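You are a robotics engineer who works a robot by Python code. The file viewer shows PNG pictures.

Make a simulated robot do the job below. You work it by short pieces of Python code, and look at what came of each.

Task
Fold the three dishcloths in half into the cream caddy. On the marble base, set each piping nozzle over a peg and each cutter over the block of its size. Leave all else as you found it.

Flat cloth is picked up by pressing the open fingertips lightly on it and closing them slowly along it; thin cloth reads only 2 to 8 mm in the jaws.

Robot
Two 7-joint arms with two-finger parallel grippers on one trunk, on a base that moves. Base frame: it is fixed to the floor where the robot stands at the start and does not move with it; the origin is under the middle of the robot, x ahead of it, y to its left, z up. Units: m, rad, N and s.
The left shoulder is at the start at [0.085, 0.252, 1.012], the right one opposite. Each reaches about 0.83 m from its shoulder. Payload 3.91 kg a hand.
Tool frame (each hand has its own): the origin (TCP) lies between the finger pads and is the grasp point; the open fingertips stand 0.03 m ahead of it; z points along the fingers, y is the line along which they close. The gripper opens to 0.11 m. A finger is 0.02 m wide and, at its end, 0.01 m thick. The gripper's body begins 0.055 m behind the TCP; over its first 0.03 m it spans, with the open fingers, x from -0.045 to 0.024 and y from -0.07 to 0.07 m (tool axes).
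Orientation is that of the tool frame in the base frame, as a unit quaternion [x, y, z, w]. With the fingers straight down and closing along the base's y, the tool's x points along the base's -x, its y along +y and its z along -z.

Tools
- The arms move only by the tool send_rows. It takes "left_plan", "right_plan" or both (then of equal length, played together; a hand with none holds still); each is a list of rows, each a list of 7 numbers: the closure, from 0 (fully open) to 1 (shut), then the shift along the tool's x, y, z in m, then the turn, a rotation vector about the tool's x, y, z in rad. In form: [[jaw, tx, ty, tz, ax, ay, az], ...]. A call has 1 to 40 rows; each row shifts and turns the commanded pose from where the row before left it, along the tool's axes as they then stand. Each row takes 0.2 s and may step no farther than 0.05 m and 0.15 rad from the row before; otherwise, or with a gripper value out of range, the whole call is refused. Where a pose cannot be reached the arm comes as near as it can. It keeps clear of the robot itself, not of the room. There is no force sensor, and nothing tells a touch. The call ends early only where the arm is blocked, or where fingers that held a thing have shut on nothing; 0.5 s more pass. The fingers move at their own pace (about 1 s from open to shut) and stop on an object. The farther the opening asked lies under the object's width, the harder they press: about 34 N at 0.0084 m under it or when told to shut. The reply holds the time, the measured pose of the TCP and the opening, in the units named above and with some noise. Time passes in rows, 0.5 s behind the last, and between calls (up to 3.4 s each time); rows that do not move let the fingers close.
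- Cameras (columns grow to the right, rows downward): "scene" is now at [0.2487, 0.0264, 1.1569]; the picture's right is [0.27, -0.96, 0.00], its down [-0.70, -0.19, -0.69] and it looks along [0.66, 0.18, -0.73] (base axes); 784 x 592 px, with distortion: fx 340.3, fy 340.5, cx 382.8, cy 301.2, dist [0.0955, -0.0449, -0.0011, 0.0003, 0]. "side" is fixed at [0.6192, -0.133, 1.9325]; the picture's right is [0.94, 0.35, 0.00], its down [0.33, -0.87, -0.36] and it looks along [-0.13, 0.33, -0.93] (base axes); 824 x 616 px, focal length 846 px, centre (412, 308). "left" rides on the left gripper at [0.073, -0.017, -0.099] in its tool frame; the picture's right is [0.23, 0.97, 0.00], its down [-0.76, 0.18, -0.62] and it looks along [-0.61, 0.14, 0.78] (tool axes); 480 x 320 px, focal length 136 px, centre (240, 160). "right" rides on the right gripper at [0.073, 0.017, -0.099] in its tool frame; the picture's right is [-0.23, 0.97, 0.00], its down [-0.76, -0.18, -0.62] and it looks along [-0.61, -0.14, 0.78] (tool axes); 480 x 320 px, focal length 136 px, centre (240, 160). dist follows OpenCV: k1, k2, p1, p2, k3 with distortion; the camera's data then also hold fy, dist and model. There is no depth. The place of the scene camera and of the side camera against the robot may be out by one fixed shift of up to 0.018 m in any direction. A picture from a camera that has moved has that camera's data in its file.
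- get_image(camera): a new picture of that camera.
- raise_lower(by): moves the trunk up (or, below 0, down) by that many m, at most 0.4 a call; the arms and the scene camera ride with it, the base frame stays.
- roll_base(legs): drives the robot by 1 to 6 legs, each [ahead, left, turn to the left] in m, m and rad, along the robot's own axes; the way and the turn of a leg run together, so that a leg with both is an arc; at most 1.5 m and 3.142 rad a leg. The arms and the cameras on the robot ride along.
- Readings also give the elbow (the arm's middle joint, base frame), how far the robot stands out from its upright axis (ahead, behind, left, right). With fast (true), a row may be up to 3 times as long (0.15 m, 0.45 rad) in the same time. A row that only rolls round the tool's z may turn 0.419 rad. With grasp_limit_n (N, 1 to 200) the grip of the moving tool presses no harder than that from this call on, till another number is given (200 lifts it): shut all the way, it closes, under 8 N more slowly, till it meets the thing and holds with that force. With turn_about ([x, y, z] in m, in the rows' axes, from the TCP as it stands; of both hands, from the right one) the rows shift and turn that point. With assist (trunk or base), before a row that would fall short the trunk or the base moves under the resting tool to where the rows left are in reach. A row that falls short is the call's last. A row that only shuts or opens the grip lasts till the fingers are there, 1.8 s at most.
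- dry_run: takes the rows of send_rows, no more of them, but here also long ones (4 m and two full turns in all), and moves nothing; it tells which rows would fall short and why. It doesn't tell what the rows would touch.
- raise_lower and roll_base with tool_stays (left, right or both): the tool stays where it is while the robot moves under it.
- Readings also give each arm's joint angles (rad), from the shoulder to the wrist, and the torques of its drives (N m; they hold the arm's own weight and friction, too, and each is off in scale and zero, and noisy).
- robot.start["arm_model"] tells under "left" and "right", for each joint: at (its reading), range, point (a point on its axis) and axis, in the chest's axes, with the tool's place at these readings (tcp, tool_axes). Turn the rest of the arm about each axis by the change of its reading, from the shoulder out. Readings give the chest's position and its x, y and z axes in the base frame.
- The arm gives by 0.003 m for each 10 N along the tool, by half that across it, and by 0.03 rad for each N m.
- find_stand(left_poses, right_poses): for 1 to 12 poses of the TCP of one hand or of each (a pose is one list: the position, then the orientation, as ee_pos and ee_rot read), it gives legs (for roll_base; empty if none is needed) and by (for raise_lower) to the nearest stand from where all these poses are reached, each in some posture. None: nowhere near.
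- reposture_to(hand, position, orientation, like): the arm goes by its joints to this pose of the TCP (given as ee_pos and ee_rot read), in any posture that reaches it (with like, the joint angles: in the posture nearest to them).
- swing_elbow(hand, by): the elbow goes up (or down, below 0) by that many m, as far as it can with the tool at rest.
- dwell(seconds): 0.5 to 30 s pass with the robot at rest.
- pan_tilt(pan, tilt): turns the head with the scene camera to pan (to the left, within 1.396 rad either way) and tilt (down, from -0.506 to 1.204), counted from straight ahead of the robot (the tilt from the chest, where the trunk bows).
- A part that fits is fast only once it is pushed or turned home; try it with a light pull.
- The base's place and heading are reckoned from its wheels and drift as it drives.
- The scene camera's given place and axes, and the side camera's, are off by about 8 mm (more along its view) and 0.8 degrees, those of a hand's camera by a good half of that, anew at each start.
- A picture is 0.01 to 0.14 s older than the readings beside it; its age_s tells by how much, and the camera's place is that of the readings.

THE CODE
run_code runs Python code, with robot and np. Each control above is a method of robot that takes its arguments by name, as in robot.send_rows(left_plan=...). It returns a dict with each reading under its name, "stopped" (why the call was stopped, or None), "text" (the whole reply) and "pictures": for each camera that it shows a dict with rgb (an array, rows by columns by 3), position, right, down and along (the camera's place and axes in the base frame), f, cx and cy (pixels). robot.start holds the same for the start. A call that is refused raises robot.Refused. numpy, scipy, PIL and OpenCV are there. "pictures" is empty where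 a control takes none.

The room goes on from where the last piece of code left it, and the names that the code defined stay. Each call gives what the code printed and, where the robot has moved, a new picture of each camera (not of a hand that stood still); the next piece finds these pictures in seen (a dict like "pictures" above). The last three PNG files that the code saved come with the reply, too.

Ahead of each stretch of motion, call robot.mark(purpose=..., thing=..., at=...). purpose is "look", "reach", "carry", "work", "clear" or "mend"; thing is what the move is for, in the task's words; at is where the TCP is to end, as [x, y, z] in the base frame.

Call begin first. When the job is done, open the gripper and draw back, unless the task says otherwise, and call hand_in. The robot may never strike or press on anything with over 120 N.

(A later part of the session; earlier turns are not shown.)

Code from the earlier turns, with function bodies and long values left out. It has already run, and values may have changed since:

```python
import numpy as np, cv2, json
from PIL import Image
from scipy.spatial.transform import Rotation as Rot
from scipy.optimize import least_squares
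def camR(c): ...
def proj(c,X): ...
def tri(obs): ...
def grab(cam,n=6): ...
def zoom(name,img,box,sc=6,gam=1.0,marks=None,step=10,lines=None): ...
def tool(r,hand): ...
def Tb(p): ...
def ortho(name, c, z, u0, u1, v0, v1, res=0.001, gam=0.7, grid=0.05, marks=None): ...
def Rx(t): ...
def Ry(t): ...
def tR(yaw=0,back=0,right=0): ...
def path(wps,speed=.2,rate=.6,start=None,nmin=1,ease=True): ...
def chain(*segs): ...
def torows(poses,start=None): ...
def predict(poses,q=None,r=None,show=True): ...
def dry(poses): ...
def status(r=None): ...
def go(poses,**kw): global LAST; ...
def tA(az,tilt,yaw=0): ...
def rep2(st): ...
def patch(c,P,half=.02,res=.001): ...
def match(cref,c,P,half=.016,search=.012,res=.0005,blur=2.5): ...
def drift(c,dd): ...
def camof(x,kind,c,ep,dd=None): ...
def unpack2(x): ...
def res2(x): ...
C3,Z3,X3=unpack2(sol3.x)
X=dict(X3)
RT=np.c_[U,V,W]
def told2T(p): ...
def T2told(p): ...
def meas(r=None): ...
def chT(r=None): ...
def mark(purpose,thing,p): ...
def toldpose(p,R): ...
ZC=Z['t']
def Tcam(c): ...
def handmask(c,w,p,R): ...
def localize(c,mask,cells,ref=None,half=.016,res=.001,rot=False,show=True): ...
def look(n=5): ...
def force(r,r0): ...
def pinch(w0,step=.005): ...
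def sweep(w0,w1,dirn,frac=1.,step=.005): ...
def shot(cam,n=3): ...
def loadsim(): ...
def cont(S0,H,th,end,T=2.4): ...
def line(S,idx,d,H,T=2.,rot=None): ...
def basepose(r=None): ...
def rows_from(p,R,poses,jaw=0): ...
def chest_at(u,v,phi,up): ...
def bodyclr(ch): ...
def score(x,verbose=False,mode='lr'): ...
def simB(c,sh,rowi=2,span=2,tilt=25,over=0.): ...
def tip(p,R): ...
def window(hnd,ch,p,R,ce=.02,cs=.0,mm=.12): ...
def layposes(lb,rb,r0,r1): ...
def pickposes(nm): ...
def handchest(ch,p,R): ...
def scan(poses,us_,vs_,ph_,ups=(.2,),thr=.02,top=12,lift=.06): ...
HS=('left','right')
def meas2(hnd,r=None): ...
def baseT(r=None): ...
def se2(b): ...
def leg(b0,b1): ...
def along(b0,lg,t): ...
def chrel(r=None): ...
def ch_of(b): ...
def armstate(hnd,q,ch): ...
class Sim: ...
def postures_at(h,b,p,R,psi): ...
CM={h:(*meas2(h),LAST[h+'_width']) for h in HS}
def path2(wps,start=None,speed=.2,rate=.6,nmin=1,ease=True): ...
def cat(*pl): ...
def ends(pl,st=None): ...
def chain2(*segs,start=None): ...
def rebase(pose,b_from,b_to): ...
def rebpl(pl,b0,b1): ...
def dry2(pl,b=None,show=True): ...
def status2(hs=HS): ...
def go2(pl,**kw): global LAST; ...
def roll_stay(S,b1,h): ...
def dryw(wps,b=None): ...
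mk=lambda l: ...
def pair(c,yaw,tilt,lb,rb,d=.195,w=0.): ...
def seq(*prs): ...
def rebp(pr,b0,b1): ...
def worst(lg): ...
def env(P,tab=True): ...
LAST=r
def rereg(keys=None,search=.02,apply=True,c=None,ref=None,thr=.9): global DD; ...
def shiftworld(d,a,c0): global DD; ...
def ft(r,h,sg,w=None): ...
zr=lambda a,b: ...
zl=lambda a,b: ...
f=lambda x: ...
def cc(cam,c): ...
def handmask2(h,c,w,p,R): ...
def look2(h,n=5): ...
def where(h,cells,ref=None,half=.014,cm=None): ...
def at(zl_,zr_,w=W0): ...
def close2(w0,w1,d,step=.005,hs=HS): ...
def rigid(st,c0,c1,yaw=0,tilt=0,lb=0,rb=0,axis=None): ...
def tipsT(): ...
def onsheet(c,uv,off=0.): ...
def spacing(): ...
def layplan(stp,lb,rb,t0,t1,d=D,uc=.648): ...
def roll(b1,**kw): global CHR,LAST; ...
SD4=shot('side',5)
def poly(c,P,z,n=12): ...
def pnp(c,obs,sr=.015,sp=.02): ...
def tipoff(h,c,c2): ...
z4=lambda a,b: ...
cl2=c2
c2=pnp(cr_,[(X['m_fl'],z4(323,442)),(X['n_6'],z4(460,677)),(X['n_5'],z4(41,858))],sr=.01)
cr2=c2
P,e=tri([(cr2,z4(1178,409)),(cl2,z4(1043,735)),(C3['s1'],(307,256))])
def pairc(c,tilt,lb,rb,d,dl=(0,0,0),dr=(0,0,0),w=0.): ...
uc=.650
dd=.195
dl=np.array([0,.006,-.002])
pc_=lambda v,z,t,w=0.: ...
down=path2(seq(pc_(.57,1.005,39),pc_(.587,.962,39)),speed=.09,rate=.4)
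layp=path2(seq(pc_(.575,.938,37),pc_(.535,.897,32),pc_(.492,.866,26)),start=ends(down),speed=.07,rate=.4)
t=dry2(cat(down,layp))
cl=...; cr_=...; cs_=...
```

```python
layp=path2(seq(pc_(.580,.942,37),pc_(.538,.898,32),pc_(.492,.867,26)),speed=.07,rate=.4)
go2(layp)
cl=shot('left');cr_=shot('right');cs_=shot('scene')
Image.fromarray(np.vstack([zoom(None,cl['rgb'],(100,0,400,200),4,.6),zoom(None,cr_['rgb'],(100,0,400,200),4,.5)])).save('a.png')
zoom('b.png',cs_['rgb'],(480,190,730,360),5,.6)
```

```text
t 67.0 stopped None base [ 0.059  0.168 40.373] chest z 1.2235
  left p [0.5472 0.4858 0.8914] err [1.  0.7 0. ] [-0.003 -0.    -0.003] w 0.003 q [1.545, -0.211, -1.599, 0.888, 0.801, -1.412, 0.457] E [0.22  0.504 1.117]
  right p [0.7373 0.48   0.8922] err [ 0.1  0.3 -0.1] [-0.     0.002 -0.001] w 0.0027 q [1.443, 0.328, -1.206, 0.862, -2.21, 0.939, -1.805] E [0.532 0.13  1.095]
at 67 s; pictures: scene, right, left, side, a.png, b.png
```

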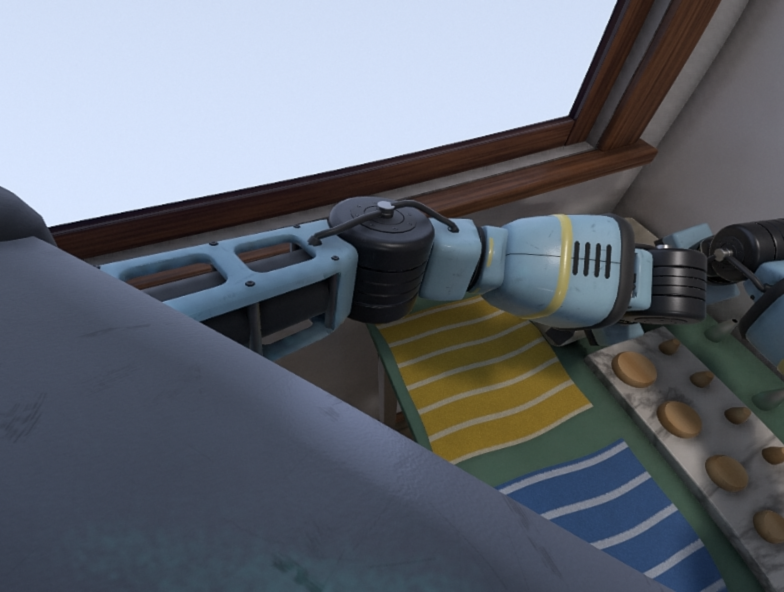

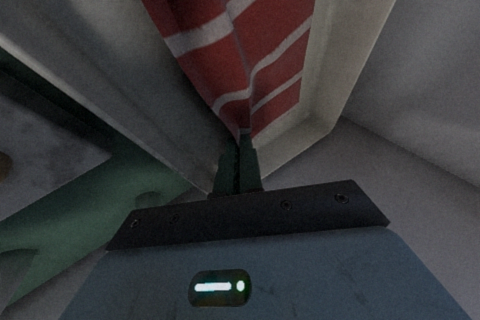

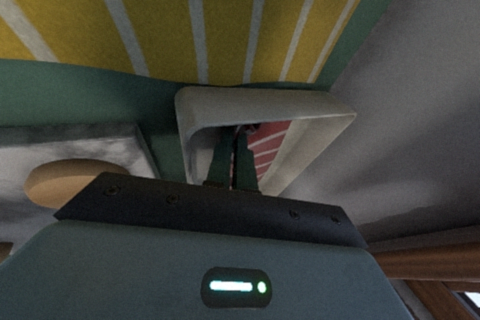

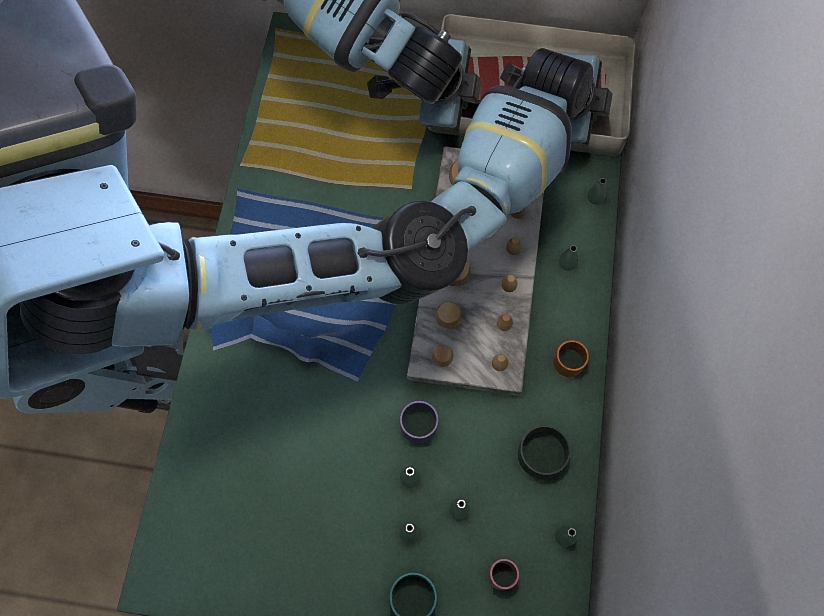

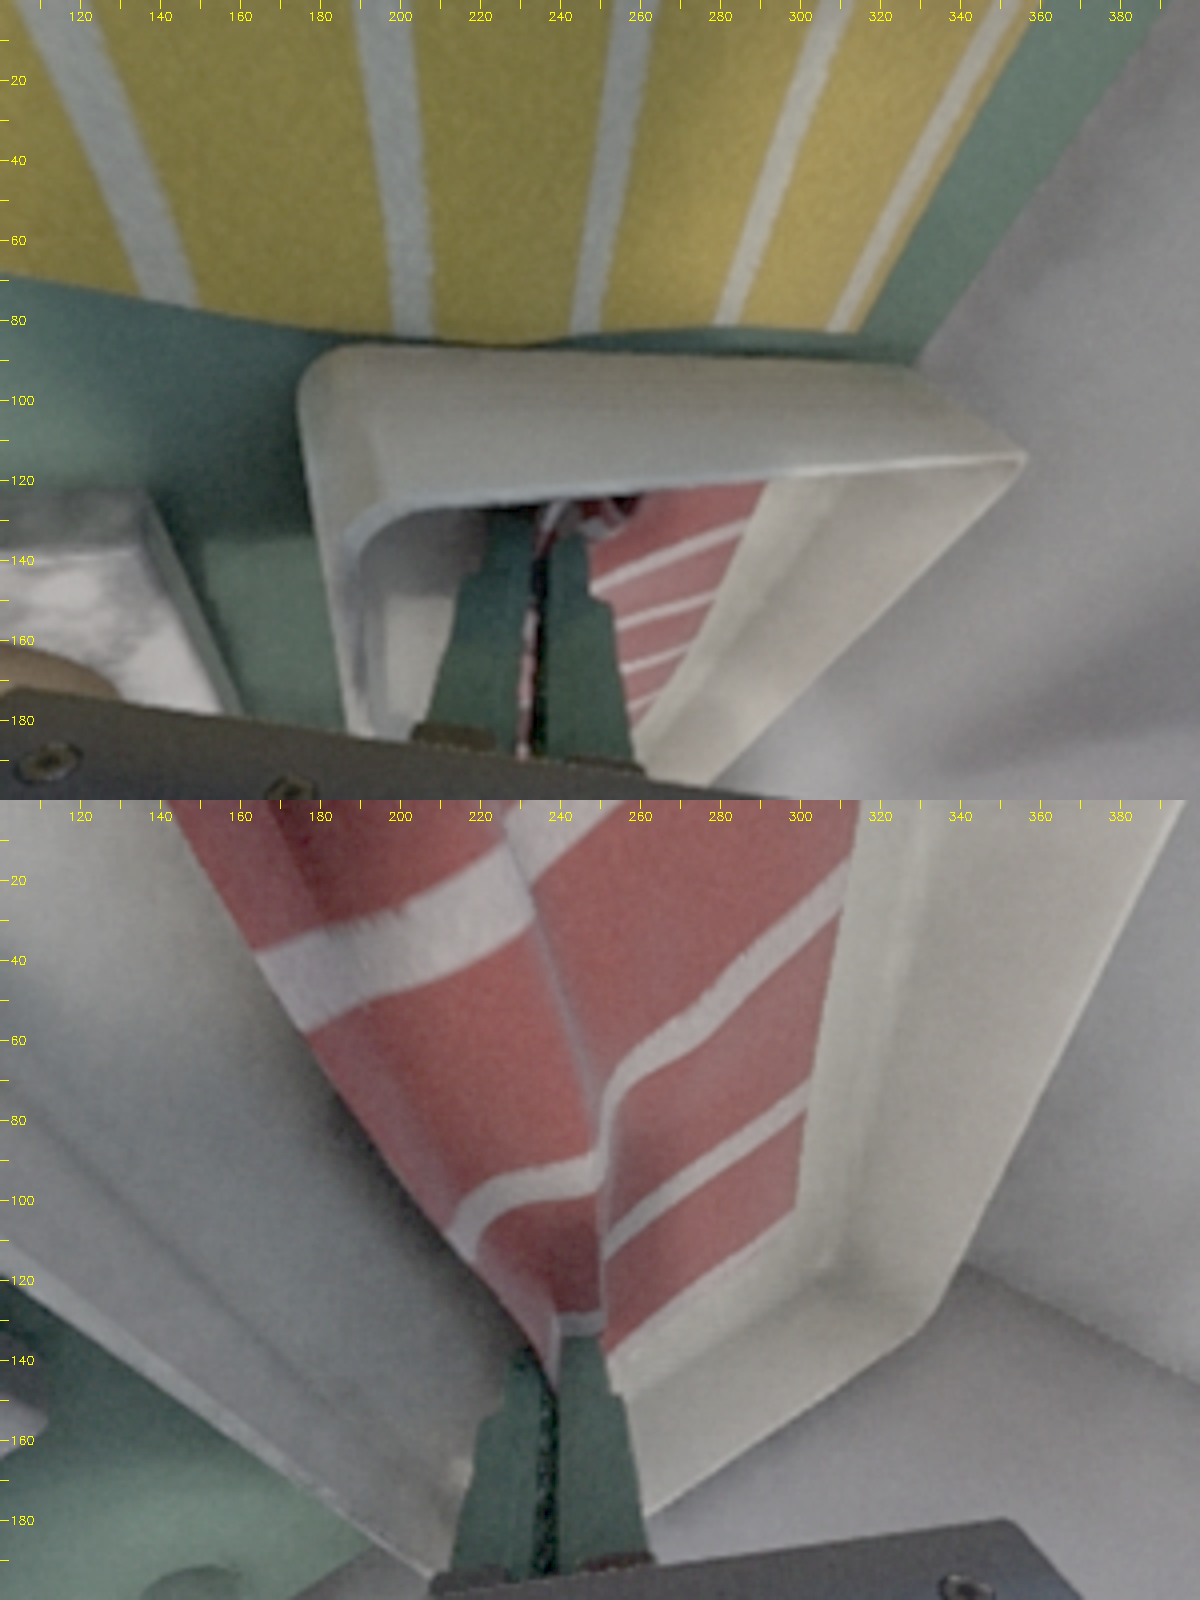

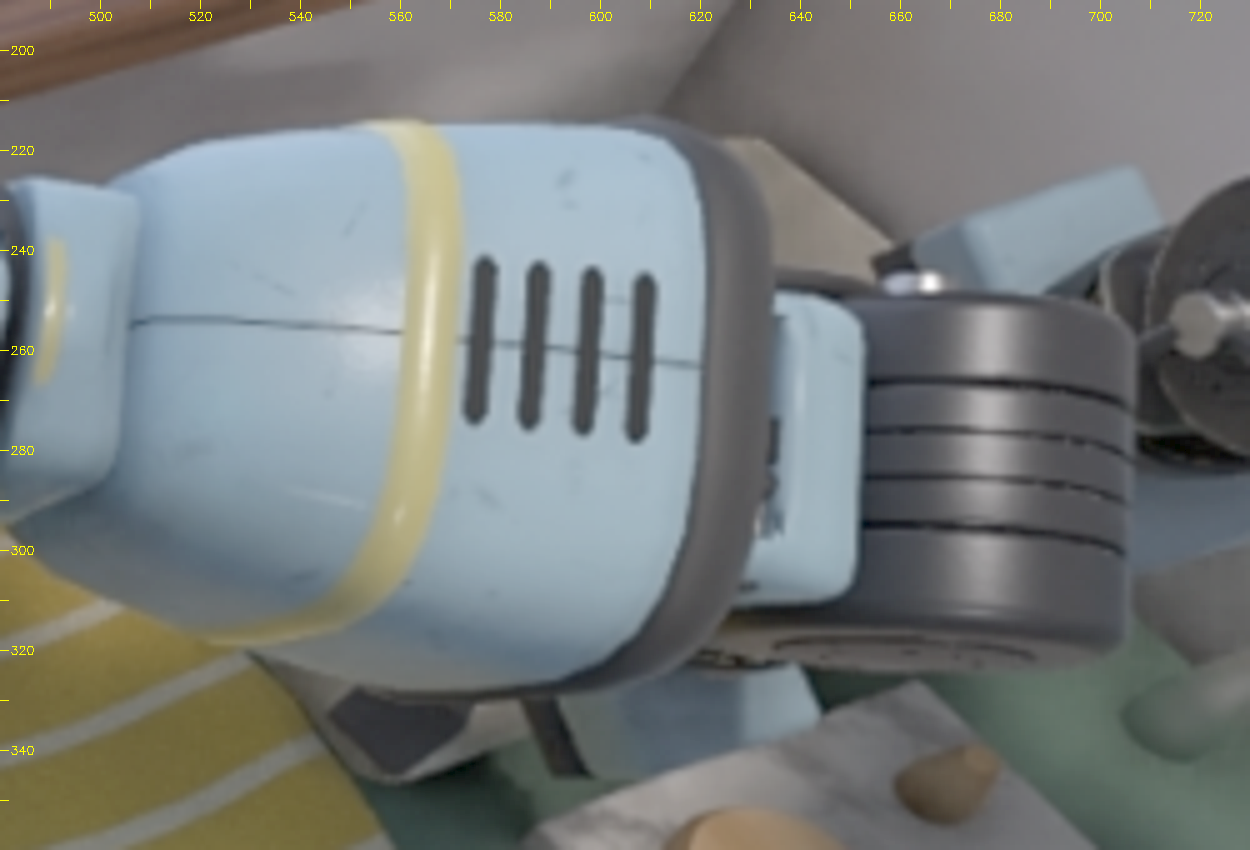

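```python
rel=chain2((seq(pc_(.485,.869,26)),dict(nmin=2)),(seq(pc_(.484,.871,26,.018)),dict(nmin=3,ease=False)),(seq(pc_(.466,.902,26,.02),pc_(.452,.945,22,.03)),dict(speed=.07)),)
up=path2(seq(pairc((.625,.46,.985),15,8,12,.195,dl,w=.06)),start=ends(rel),speed=.12)
S=Sim().rows(rel,'release').rows(up,'up');t=dry2(cat(rel,up))
if t.startswith('every'):
    mark('clear','red dishcloth',up['left'][-1][0]);go2(cat(rel,up))
    cl=shot('left');cr_=shot('right')
    Image.fromarray(np.hstack([ortho(None,cl,.856,.49,.81,.41,.63,.0005,gam=.6,grid=.02),ortho(None,cr_,.856,.49,.81,.41,.63,.0005,gam=.5,grid=.02)])).save('a.png')
    Image.fromarray(np.vstack([zoom(None,cl['rgb'],(100,0,400,200),4,.6),zoom(None,cr_['rgb'],(100,0,400,200),4,.5)])).save('b.png')
```

```text
release: gap 0.020 body 0.037 err 0.000
   l arm 0.074 hand 0.112 chest -0.009 lim 0.17(j2) minz 0.892 | p [0.546 0.447 0.97 ] E [0.23 0.51 1.15] q [ 1.65 -0.21 -1.49  1.03  0.89 -1.57  0.49]
   r arm 0.086 hand 0.046 chest 0.057 lim 0.65(j5) minz 0.893 | p [0.737 0.441 0.971] E [0.56 0.09 1.13] q [ 1.53  0.49 -1.2   1.14 -2.18  1.18 -1.75]
up: gap 0.021 body 0.037 err 0.000
   l arm 0.057 hand 0.110 chest -0.005 lim 0.21(j2) minz 0.978 | p [0.523 0.458 1.012] E [0.22 0.54 1.17] q [ 1.69 -0.12 -1.38  1.13  1.03 -1.68  0.47]
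   r arm 0.081 hand 0.048 chest 0.063 lim 0.61(j6) minz 0.979 | p [0.716 0.452 1.013] E [0.55 0.12 1.16] q [ 1.64  0.39 -1.18  1.01 -2.03  1.4  -1.86]
16 rows: every row is in reach
t 70.7 stopped None base [ 0.059  0.168 40.373] chest z 1.2232
  left p [0.5238 0.4591 1.0112] err [ 0.4  0.8 -0.5] [-0.001  0.001  0.002] w 0.06 q [1.691, -0.127, -1.386, 1.122, 1.03, -1.684, 0.471] E [0.218 0.538 1.167]
  right p [0.7164 0.4525 1.0129] err [ 0.2  0.1 -0.4] [-0.     0.002  0.002] w 0.0597 q [1.637, 0.387, -1.164, 1.005, -2.04, 1.408, -1.866] E [0.554 0.124 1.157]
at 71 s; pictures: scene, right, left, side, a.png, b.png
```

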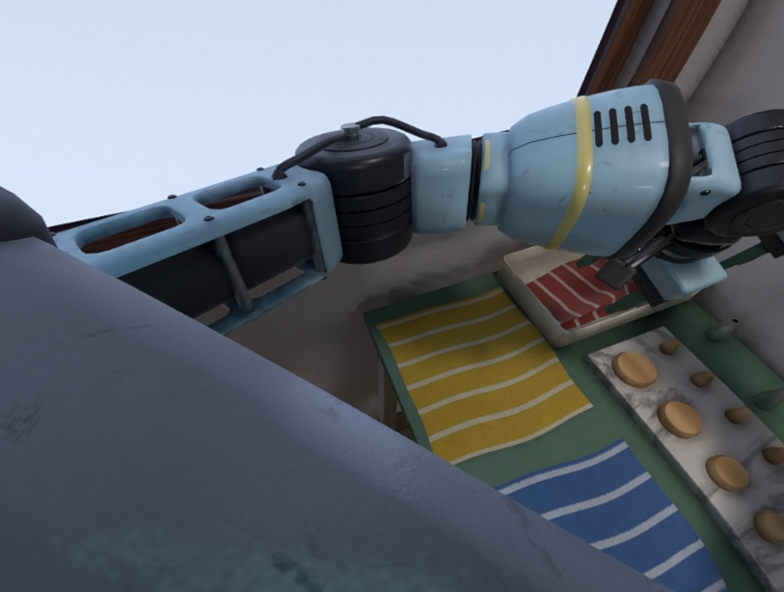

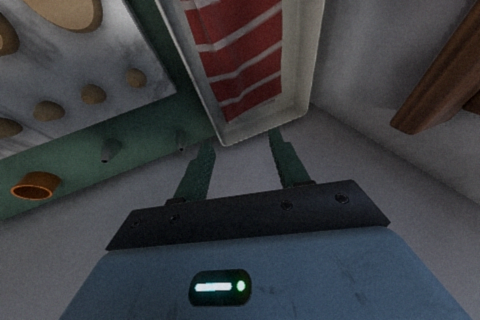

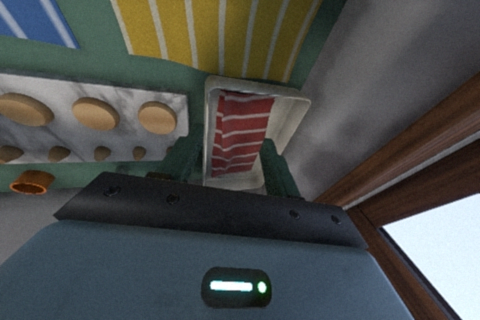

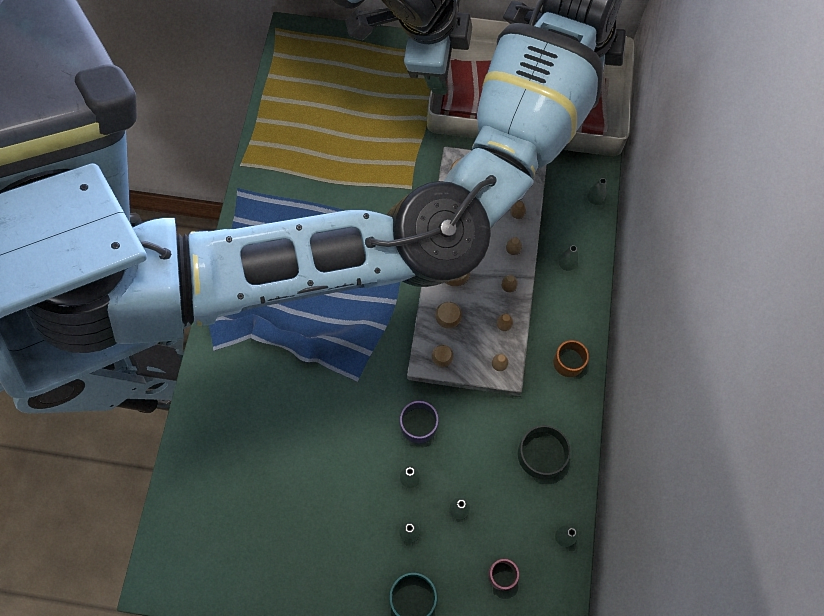

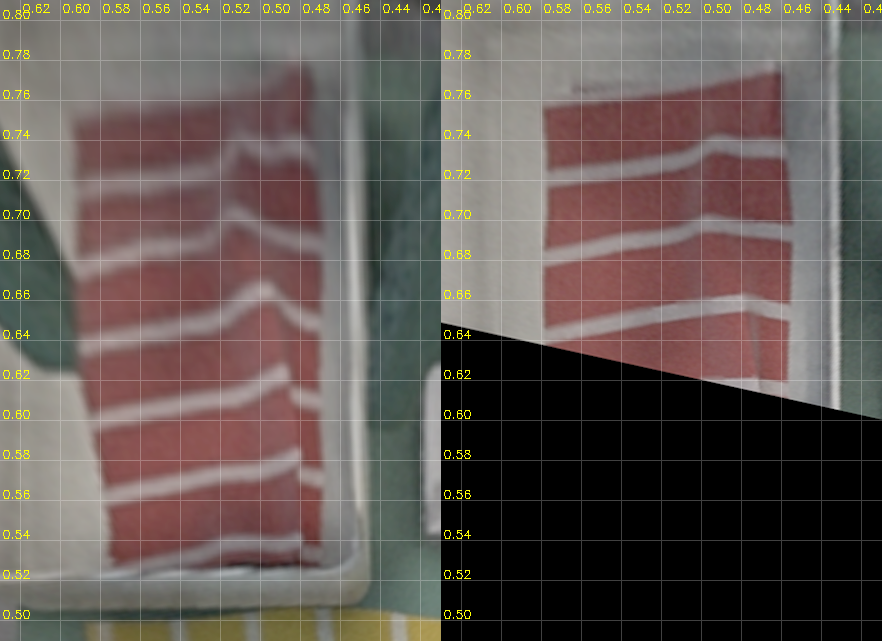

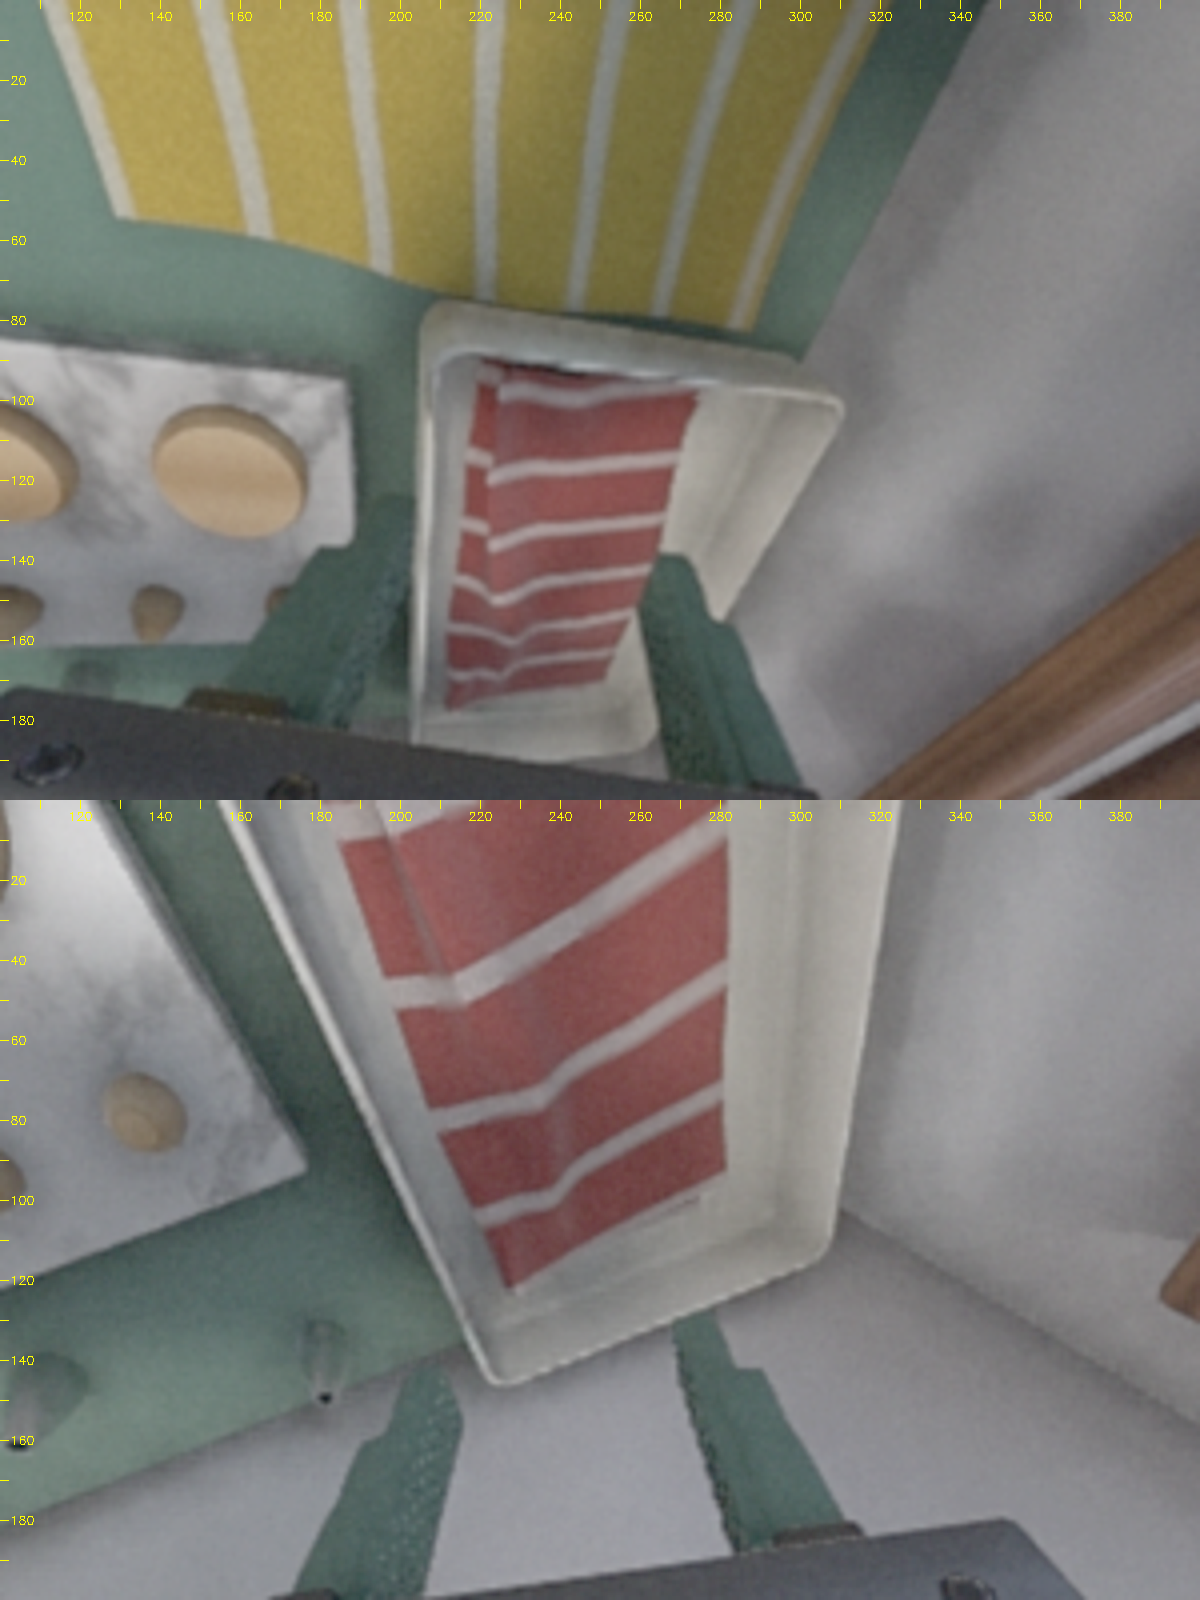

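```python
PB=np.array([-.05,.025,33.])
W0=.078
S=Sim().roll(PB);stb={h:rebase(CM[h],baseT(),PB) for h in HS}
app=path2({'left':mk([((.283,.174,.93),tR(-2),W0)]),'right':mk([((.478,.163,.93),tR(-2),W0)])},start=stb,speed=.18);S.rows(app,'approach');t=dry2(app,PB)
if t.startswith('every'):
    mark('reach','blue dishcloth',(.283,.174,.88));roll(PB);rereg(search=.025,thr=.85);print(baseT())
    SD5=shot('side',4);cs_=shot('scene',4)
    Image.fromarray(np.hstack([ortho(None,SD5,ZC,.22,.54,.02,.32,.0004,grid=.02),ortho(None,cs_,ZC,.22,.54,.02,.32,.0004,grid=.02)])).save('a.png')
```

```text
roll: gap 0.026 body 0.037 err 0.000
   l arm 0.058 hand 0.110 chest 0.003 lim 0.27(j2) minz 1.011 | p [0.448 0.254 1.011] E [0.15 0.37 1.17] q [ 1.69 -0.13 -1.39  1.12  1.03 -1.68  0.47]
   r arm 0.081 hand 0.057 chest 0.062 lim 0.60(j6) minz 1.013 | p [0.638 0.223 1.013] E [ 0.43 -0.08  1.16] q [ 1.64  0.39 -1.16  1.   -2.04  1.41 -1.87]
approach: gap 0.027 body 0.084 err 0.000
   l arm 0.143 hand 0.315 chest 0.006 lim 0.22(j6) minz 0.930 | p [0.283 0.174 0.93 ] E [0.1  0.42 1.07] q [ 1.38  0.08 -1.38  1.75  1.11 -1.79  0.97]
   r arm 0.112 hand 0.149 chest 0.065 lim 0.34(j6) minz 0.930 | p [0.478 0.163 0.93 ] E [ 0.43 -0.14  1.1 ] q [ 1.44  0.54 -1.24  1.55 -1.94  1.66 -1.6 ]
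7 rows: every row is in reach
t 72.6 stopped None base [-4.9000e-02  3.0000e-02  3.2507e+01] chest z 1.2234
  left p [0.4472 0.2547 1.0123] err [0. 0. 0.] [0. 0. 0.] w 0.06 q [1.691, -0.127, -1.386, 1.122, 1.03, -1.686, 0.471] E [0.154 0.373 1.167]
  right p [0.6373 0.223  1.0136] err [0. 0. 0.] [0. 0. 0.] w 0.0597 q [1.637, 0.387, -1.164, 1.005, -2.04, 1.408, -1.864] E [ 0.434 -0.081  1.157]
n 15 shift mm [-0.6 -2.2] at [0.46 0.23] turn deg 0.19 median res 0.67 
[-4.89650978e-02  2.57416884e-02  3.26998243e+01]
at 73 s; pictures: scene, right, left, side, a.png
```

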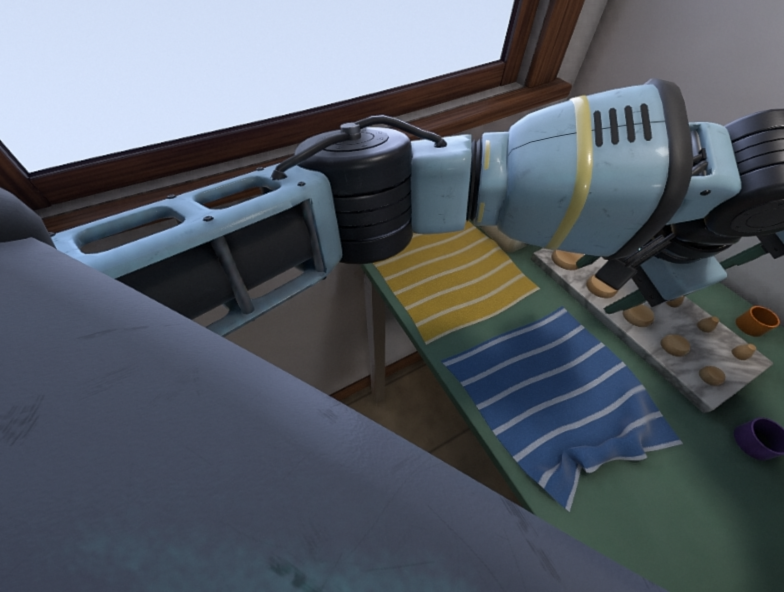

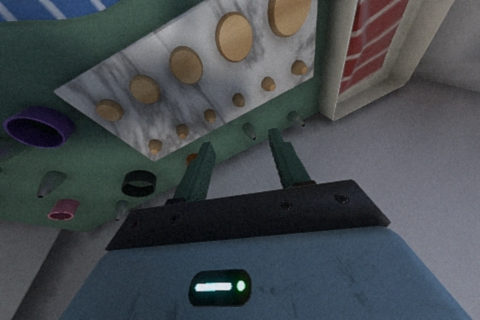

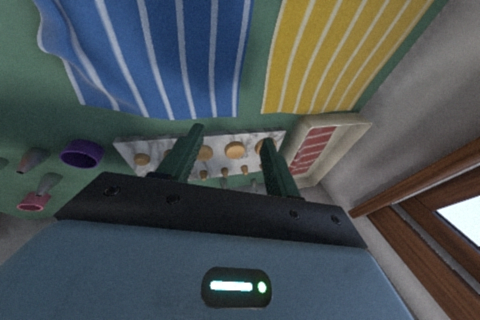

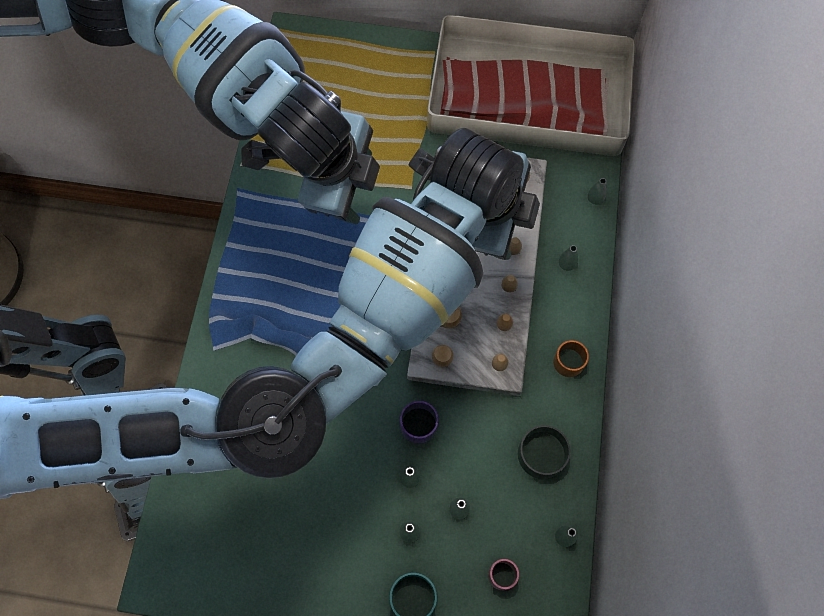

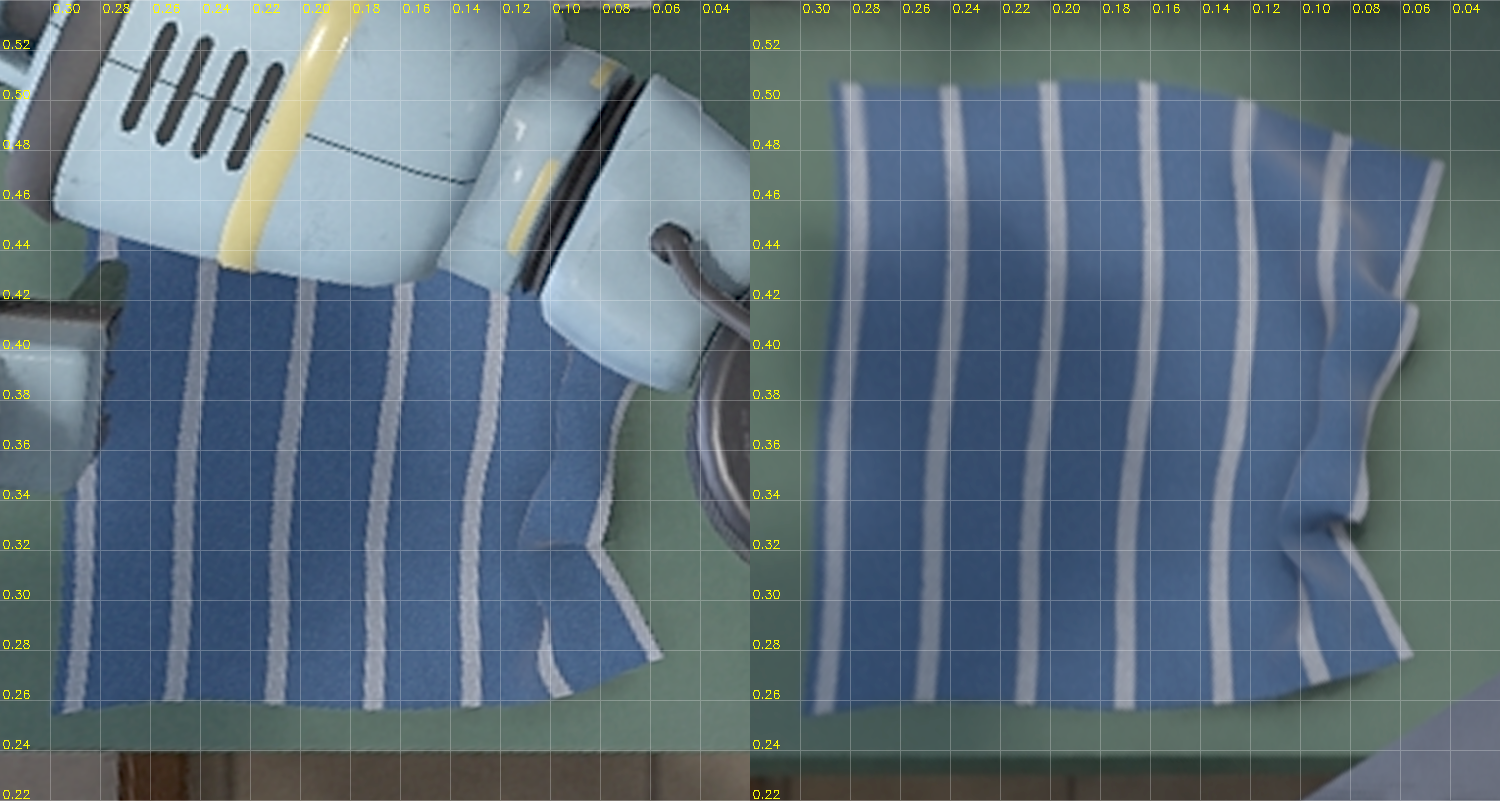

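```python
REFB=cs_
app=path2({'left':mk([((.284,.176,.915),tR(-2),W0)]),'right':mk([((.479,.163,.915),tR(-2),W0)])},speed=.18);Sim().rows(app,'approach');t=dry2(app)
if t.startswith('every'):
    go2(app)
    cells=[(u,v,ZC) for u in np.arange(.25,.52,.012) for v in np.arange(.125,.30,.012)]
    oL=where('left',cells,ref=REFB,half=.012);oR=where('right',cells,ref=REFB,half=.012)
    cellsY=[(u,v,ZC) for u in np.arange(.25,.49,.015) for v in np.arange(.33,.5,.015)]
    oL2=where('left',cells+cellsY,ref=REFB,half=.012);oR2=where('right',cells+cellsY,ref=REFB,half=.012)
```

```text
approach: gap 0.027 body 0.083 err 0.000
   l arm 0.144 hand 0.316 chest 0.006 lim 0.24(j6) minz 0.915 | p [0.284 0.176 0.915] E [0.09 0.41 1.06] q [ 1.36  0.09 -1.4   1.73  1.09 -1.76  0.94]
   r arm 0.110 hand 0.150 chest 0.065 lim 0.37(j6) minz 0.915 | p [0.479 0.163 0.915] E [ 0.43 -0.14  1.1 ] q [ 1.42  0.53 -1.25  1.52 -1.95  1.63 -1.62]
7 rows: every row is in reach
t 74.4 stopped None base [-4.90e-02  2.50e-02  3.27e+01] chest z 1.2232
  left p [0.2835 0.1767 0.9142] err [-0.5  0.7 -0.8] [ 0.004  0.002 -0.005] w 0.0771 q [1.361, 0.086, -1.396, 1.73, 1.086, -1.763, 0.939] E [0.092 0.413 1.061]
  right p [0.4791 0.1631 0.9146] err [ 0.1  0.1 -0.4] [-0.    -0.004  0.003] w 0.0766 q [1.429, 0.536, -1.262, 1.529, -1.948, 1.625, -1.613] E [ 0.427 -0.141  1.099]
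cells 71 65 ncc 0.954 offset mm [ 1.34 -9.6   6.94 -0.13  0.98 -0.8 ]
   left tip true-told mm [  0.2 -10.3   6.2] turn [-0.0013  0.0098 -0.008 ]
cells 115 100 ncc 0.939 offset mm [-0.47 -5.81  3.84  1.46  1.35  0.15]
   right tip true-told mm [-2.2 -3.8  2.6] turn [0.0146 0.0135 0.0015]
cells 172 164 ncc 0.964 offset mm [ -0.65 -10.75   5.09   0.66  -0.35  -0.97]
   left tip true-told mm [ -0.1 -10.6   5.4] turn [ 0.0066 -0.0035 -0.0097]
cells 126 111 ncc 0.943 offset mm [-1.52 -5.78  3.51  1.46  0.86  0.03]
   right tip true-told mm [-2.6 -3.9  2.6] turn [0.0146 0.0086 0.0003]
at 74 s; pictures: scene, right, left, side
```

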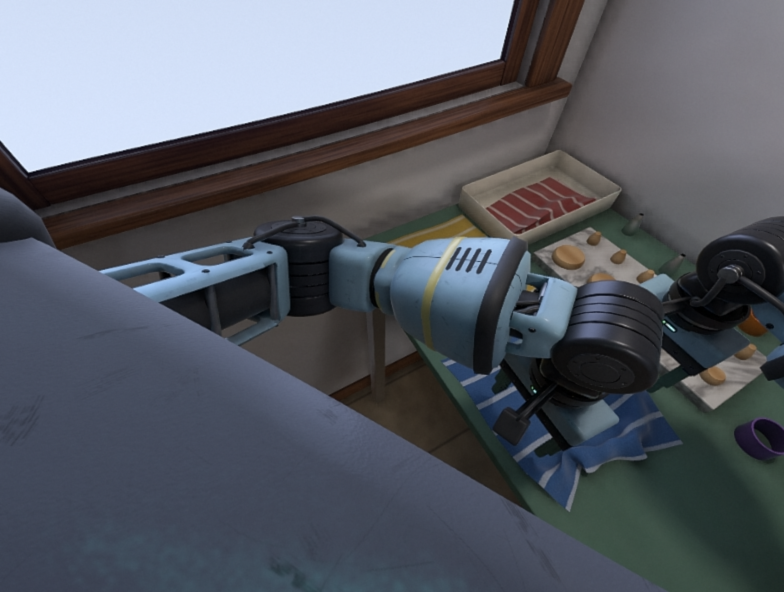

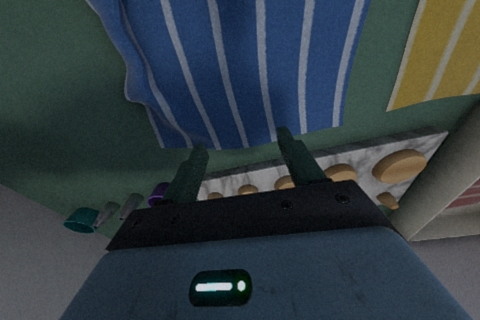

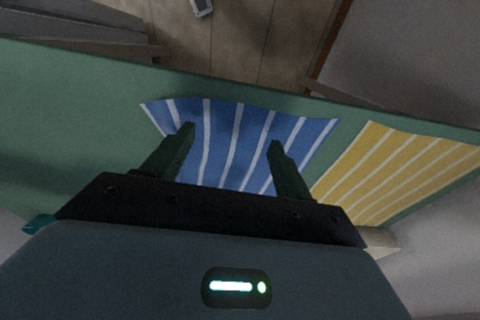

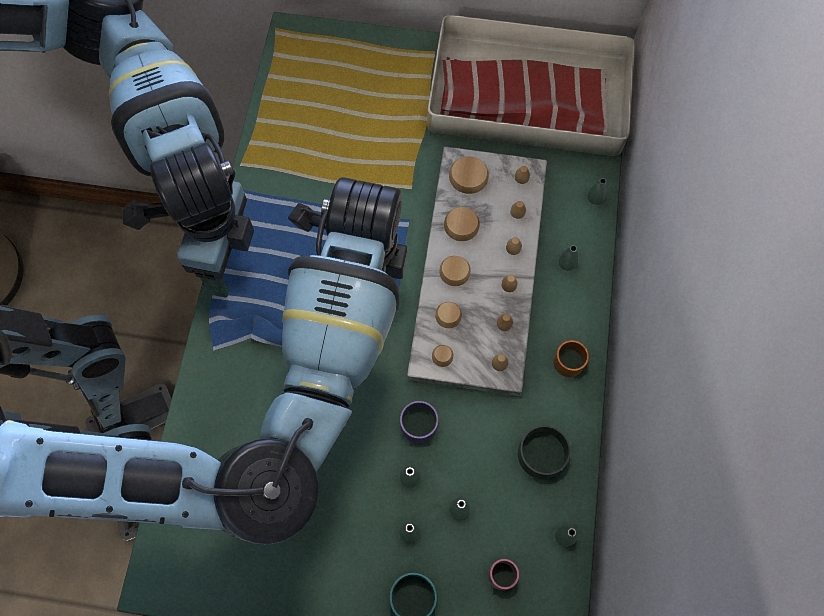

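```python
RL_=Rx(-.006)@tR(-1.5);RR_=Ry(-.006)@Rx(-.012)@tR(-2)
def at(zl_,zr_,w=W0): return {'left':[(np.array([.284,.1832,zl_]),RL_,w)],'right':[(np.array([.4812,.167,zr_]),RR_,w)]}
go2(chain2((at(.882,.884),dict(speed=.08,nmin=3)),(at(.8738,.8756),dict(nmin=3))))
```

```text
t 75.9 stopped None base [-4.90e-02  2.50e-02  3.27e+01] chest z 1.2234
  left p [0.2839 0.1838 0.8758] err [-0.1  0.6  2. ] [ 0.002 -0.002 -0.006] w 0.0771 q [1.307, 0.112, -1.433, 1.686, 1.028, -1.684, 0.897] E [0.08  0.415 1.045]
  right p [0.4816 0.1677 0.8769] err [0.4 0.7 1.3] [-0.001 -0.003  0.005] w 0.0766 q [1.389, 0.499, -1.299, 1.445, -1.991, 1.562, -1.644] E [ 0.421 -0.132  1.085]
at 76 s; pictures: scene, right, left, side
```

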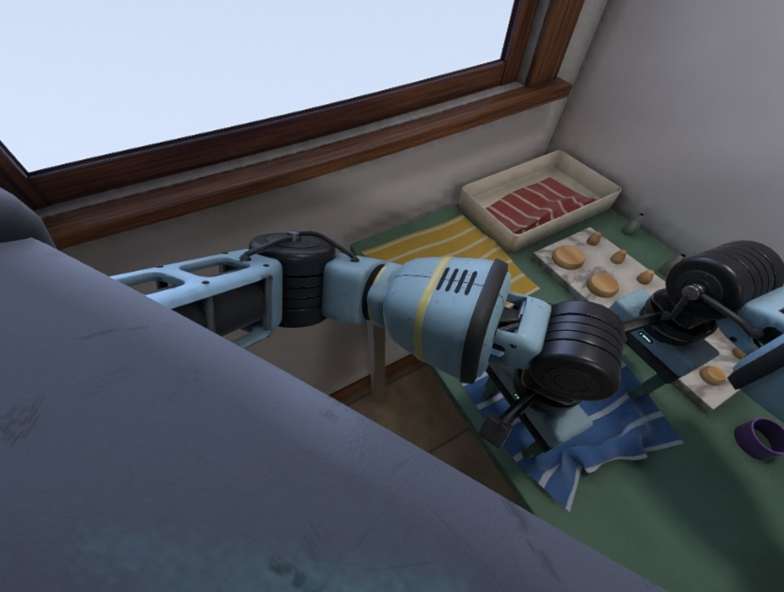

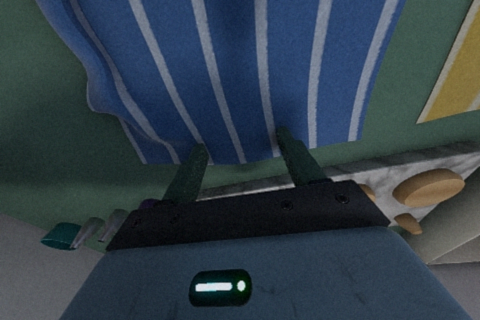

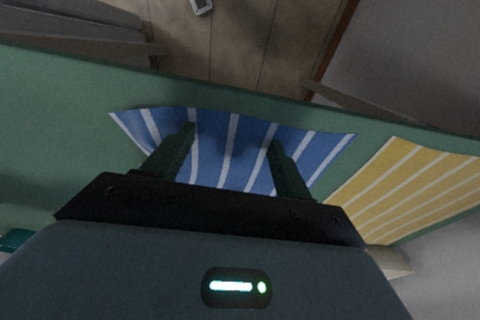

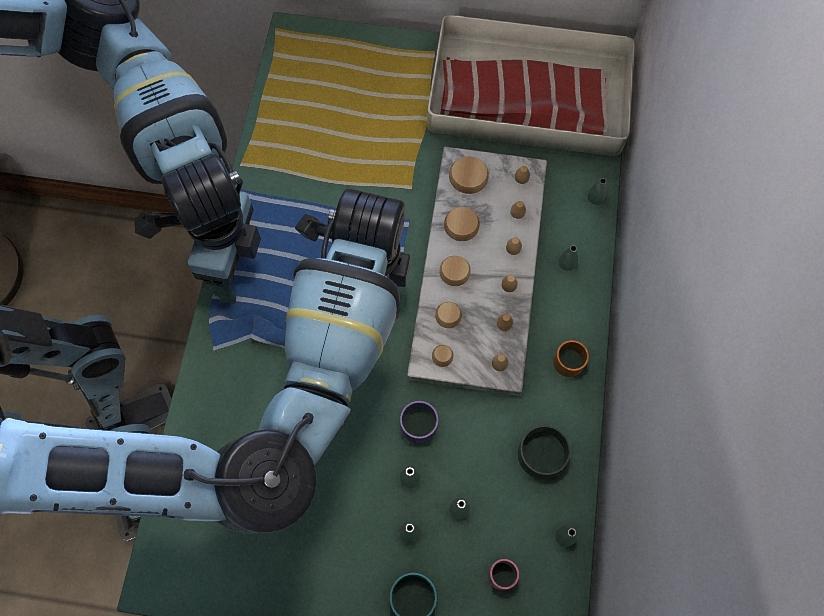

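```python
mark('work','blue dishcloth',(.284,.183,.876))
go2(close2(W0,0,{'left':(-.001,0,0),'right':(.001,0,-.0005)}))
cl,_=look2('left',3);cr_,_=look2('right',3)
Image.fromarray(np.vstack([zoom(None,cl['rgb'],(60,40,420,200),4,.6),zoom(None,cr_['rgb'],(60,40,420,200),4,.6)])).save('a.png')
Image.fromarray(np.hstack([ortho(None,cl,ZC,.22,.54,.02,.32,.0005,grid=.02),ortho(None,cr_,ZC,.22,.54,.02,.32,.0005,gam=.55,grid=.02)])).save('b.png')
```

```text
t 82.5 stopped None base [-4.90e-02  2.60e-02  3.27e+01] chest z 1.2232
  left p [0.2828 0.1828 0.8759] err [-0.2 -0.4  2.1] [ 0.     0.001 -0.006] w 0.0026 q [1.306, 0.112, -1.431, 1.689, 1.028, -1.688, 0.899] E [0.08  0.416 1.044]
  right p [0.4822 0.1674 0.8766] err [-0.   0.4  1.5] [ 0.003 -0.003 -0.001] w 0.0022 q [1.389, 0.503, -1.297, 1.449, -1.993, 1.559, -1.639] E [ 0.422 -0.133  1.085]
at 83 s; pictures: scene, right, left, side, a.png, b.png
```

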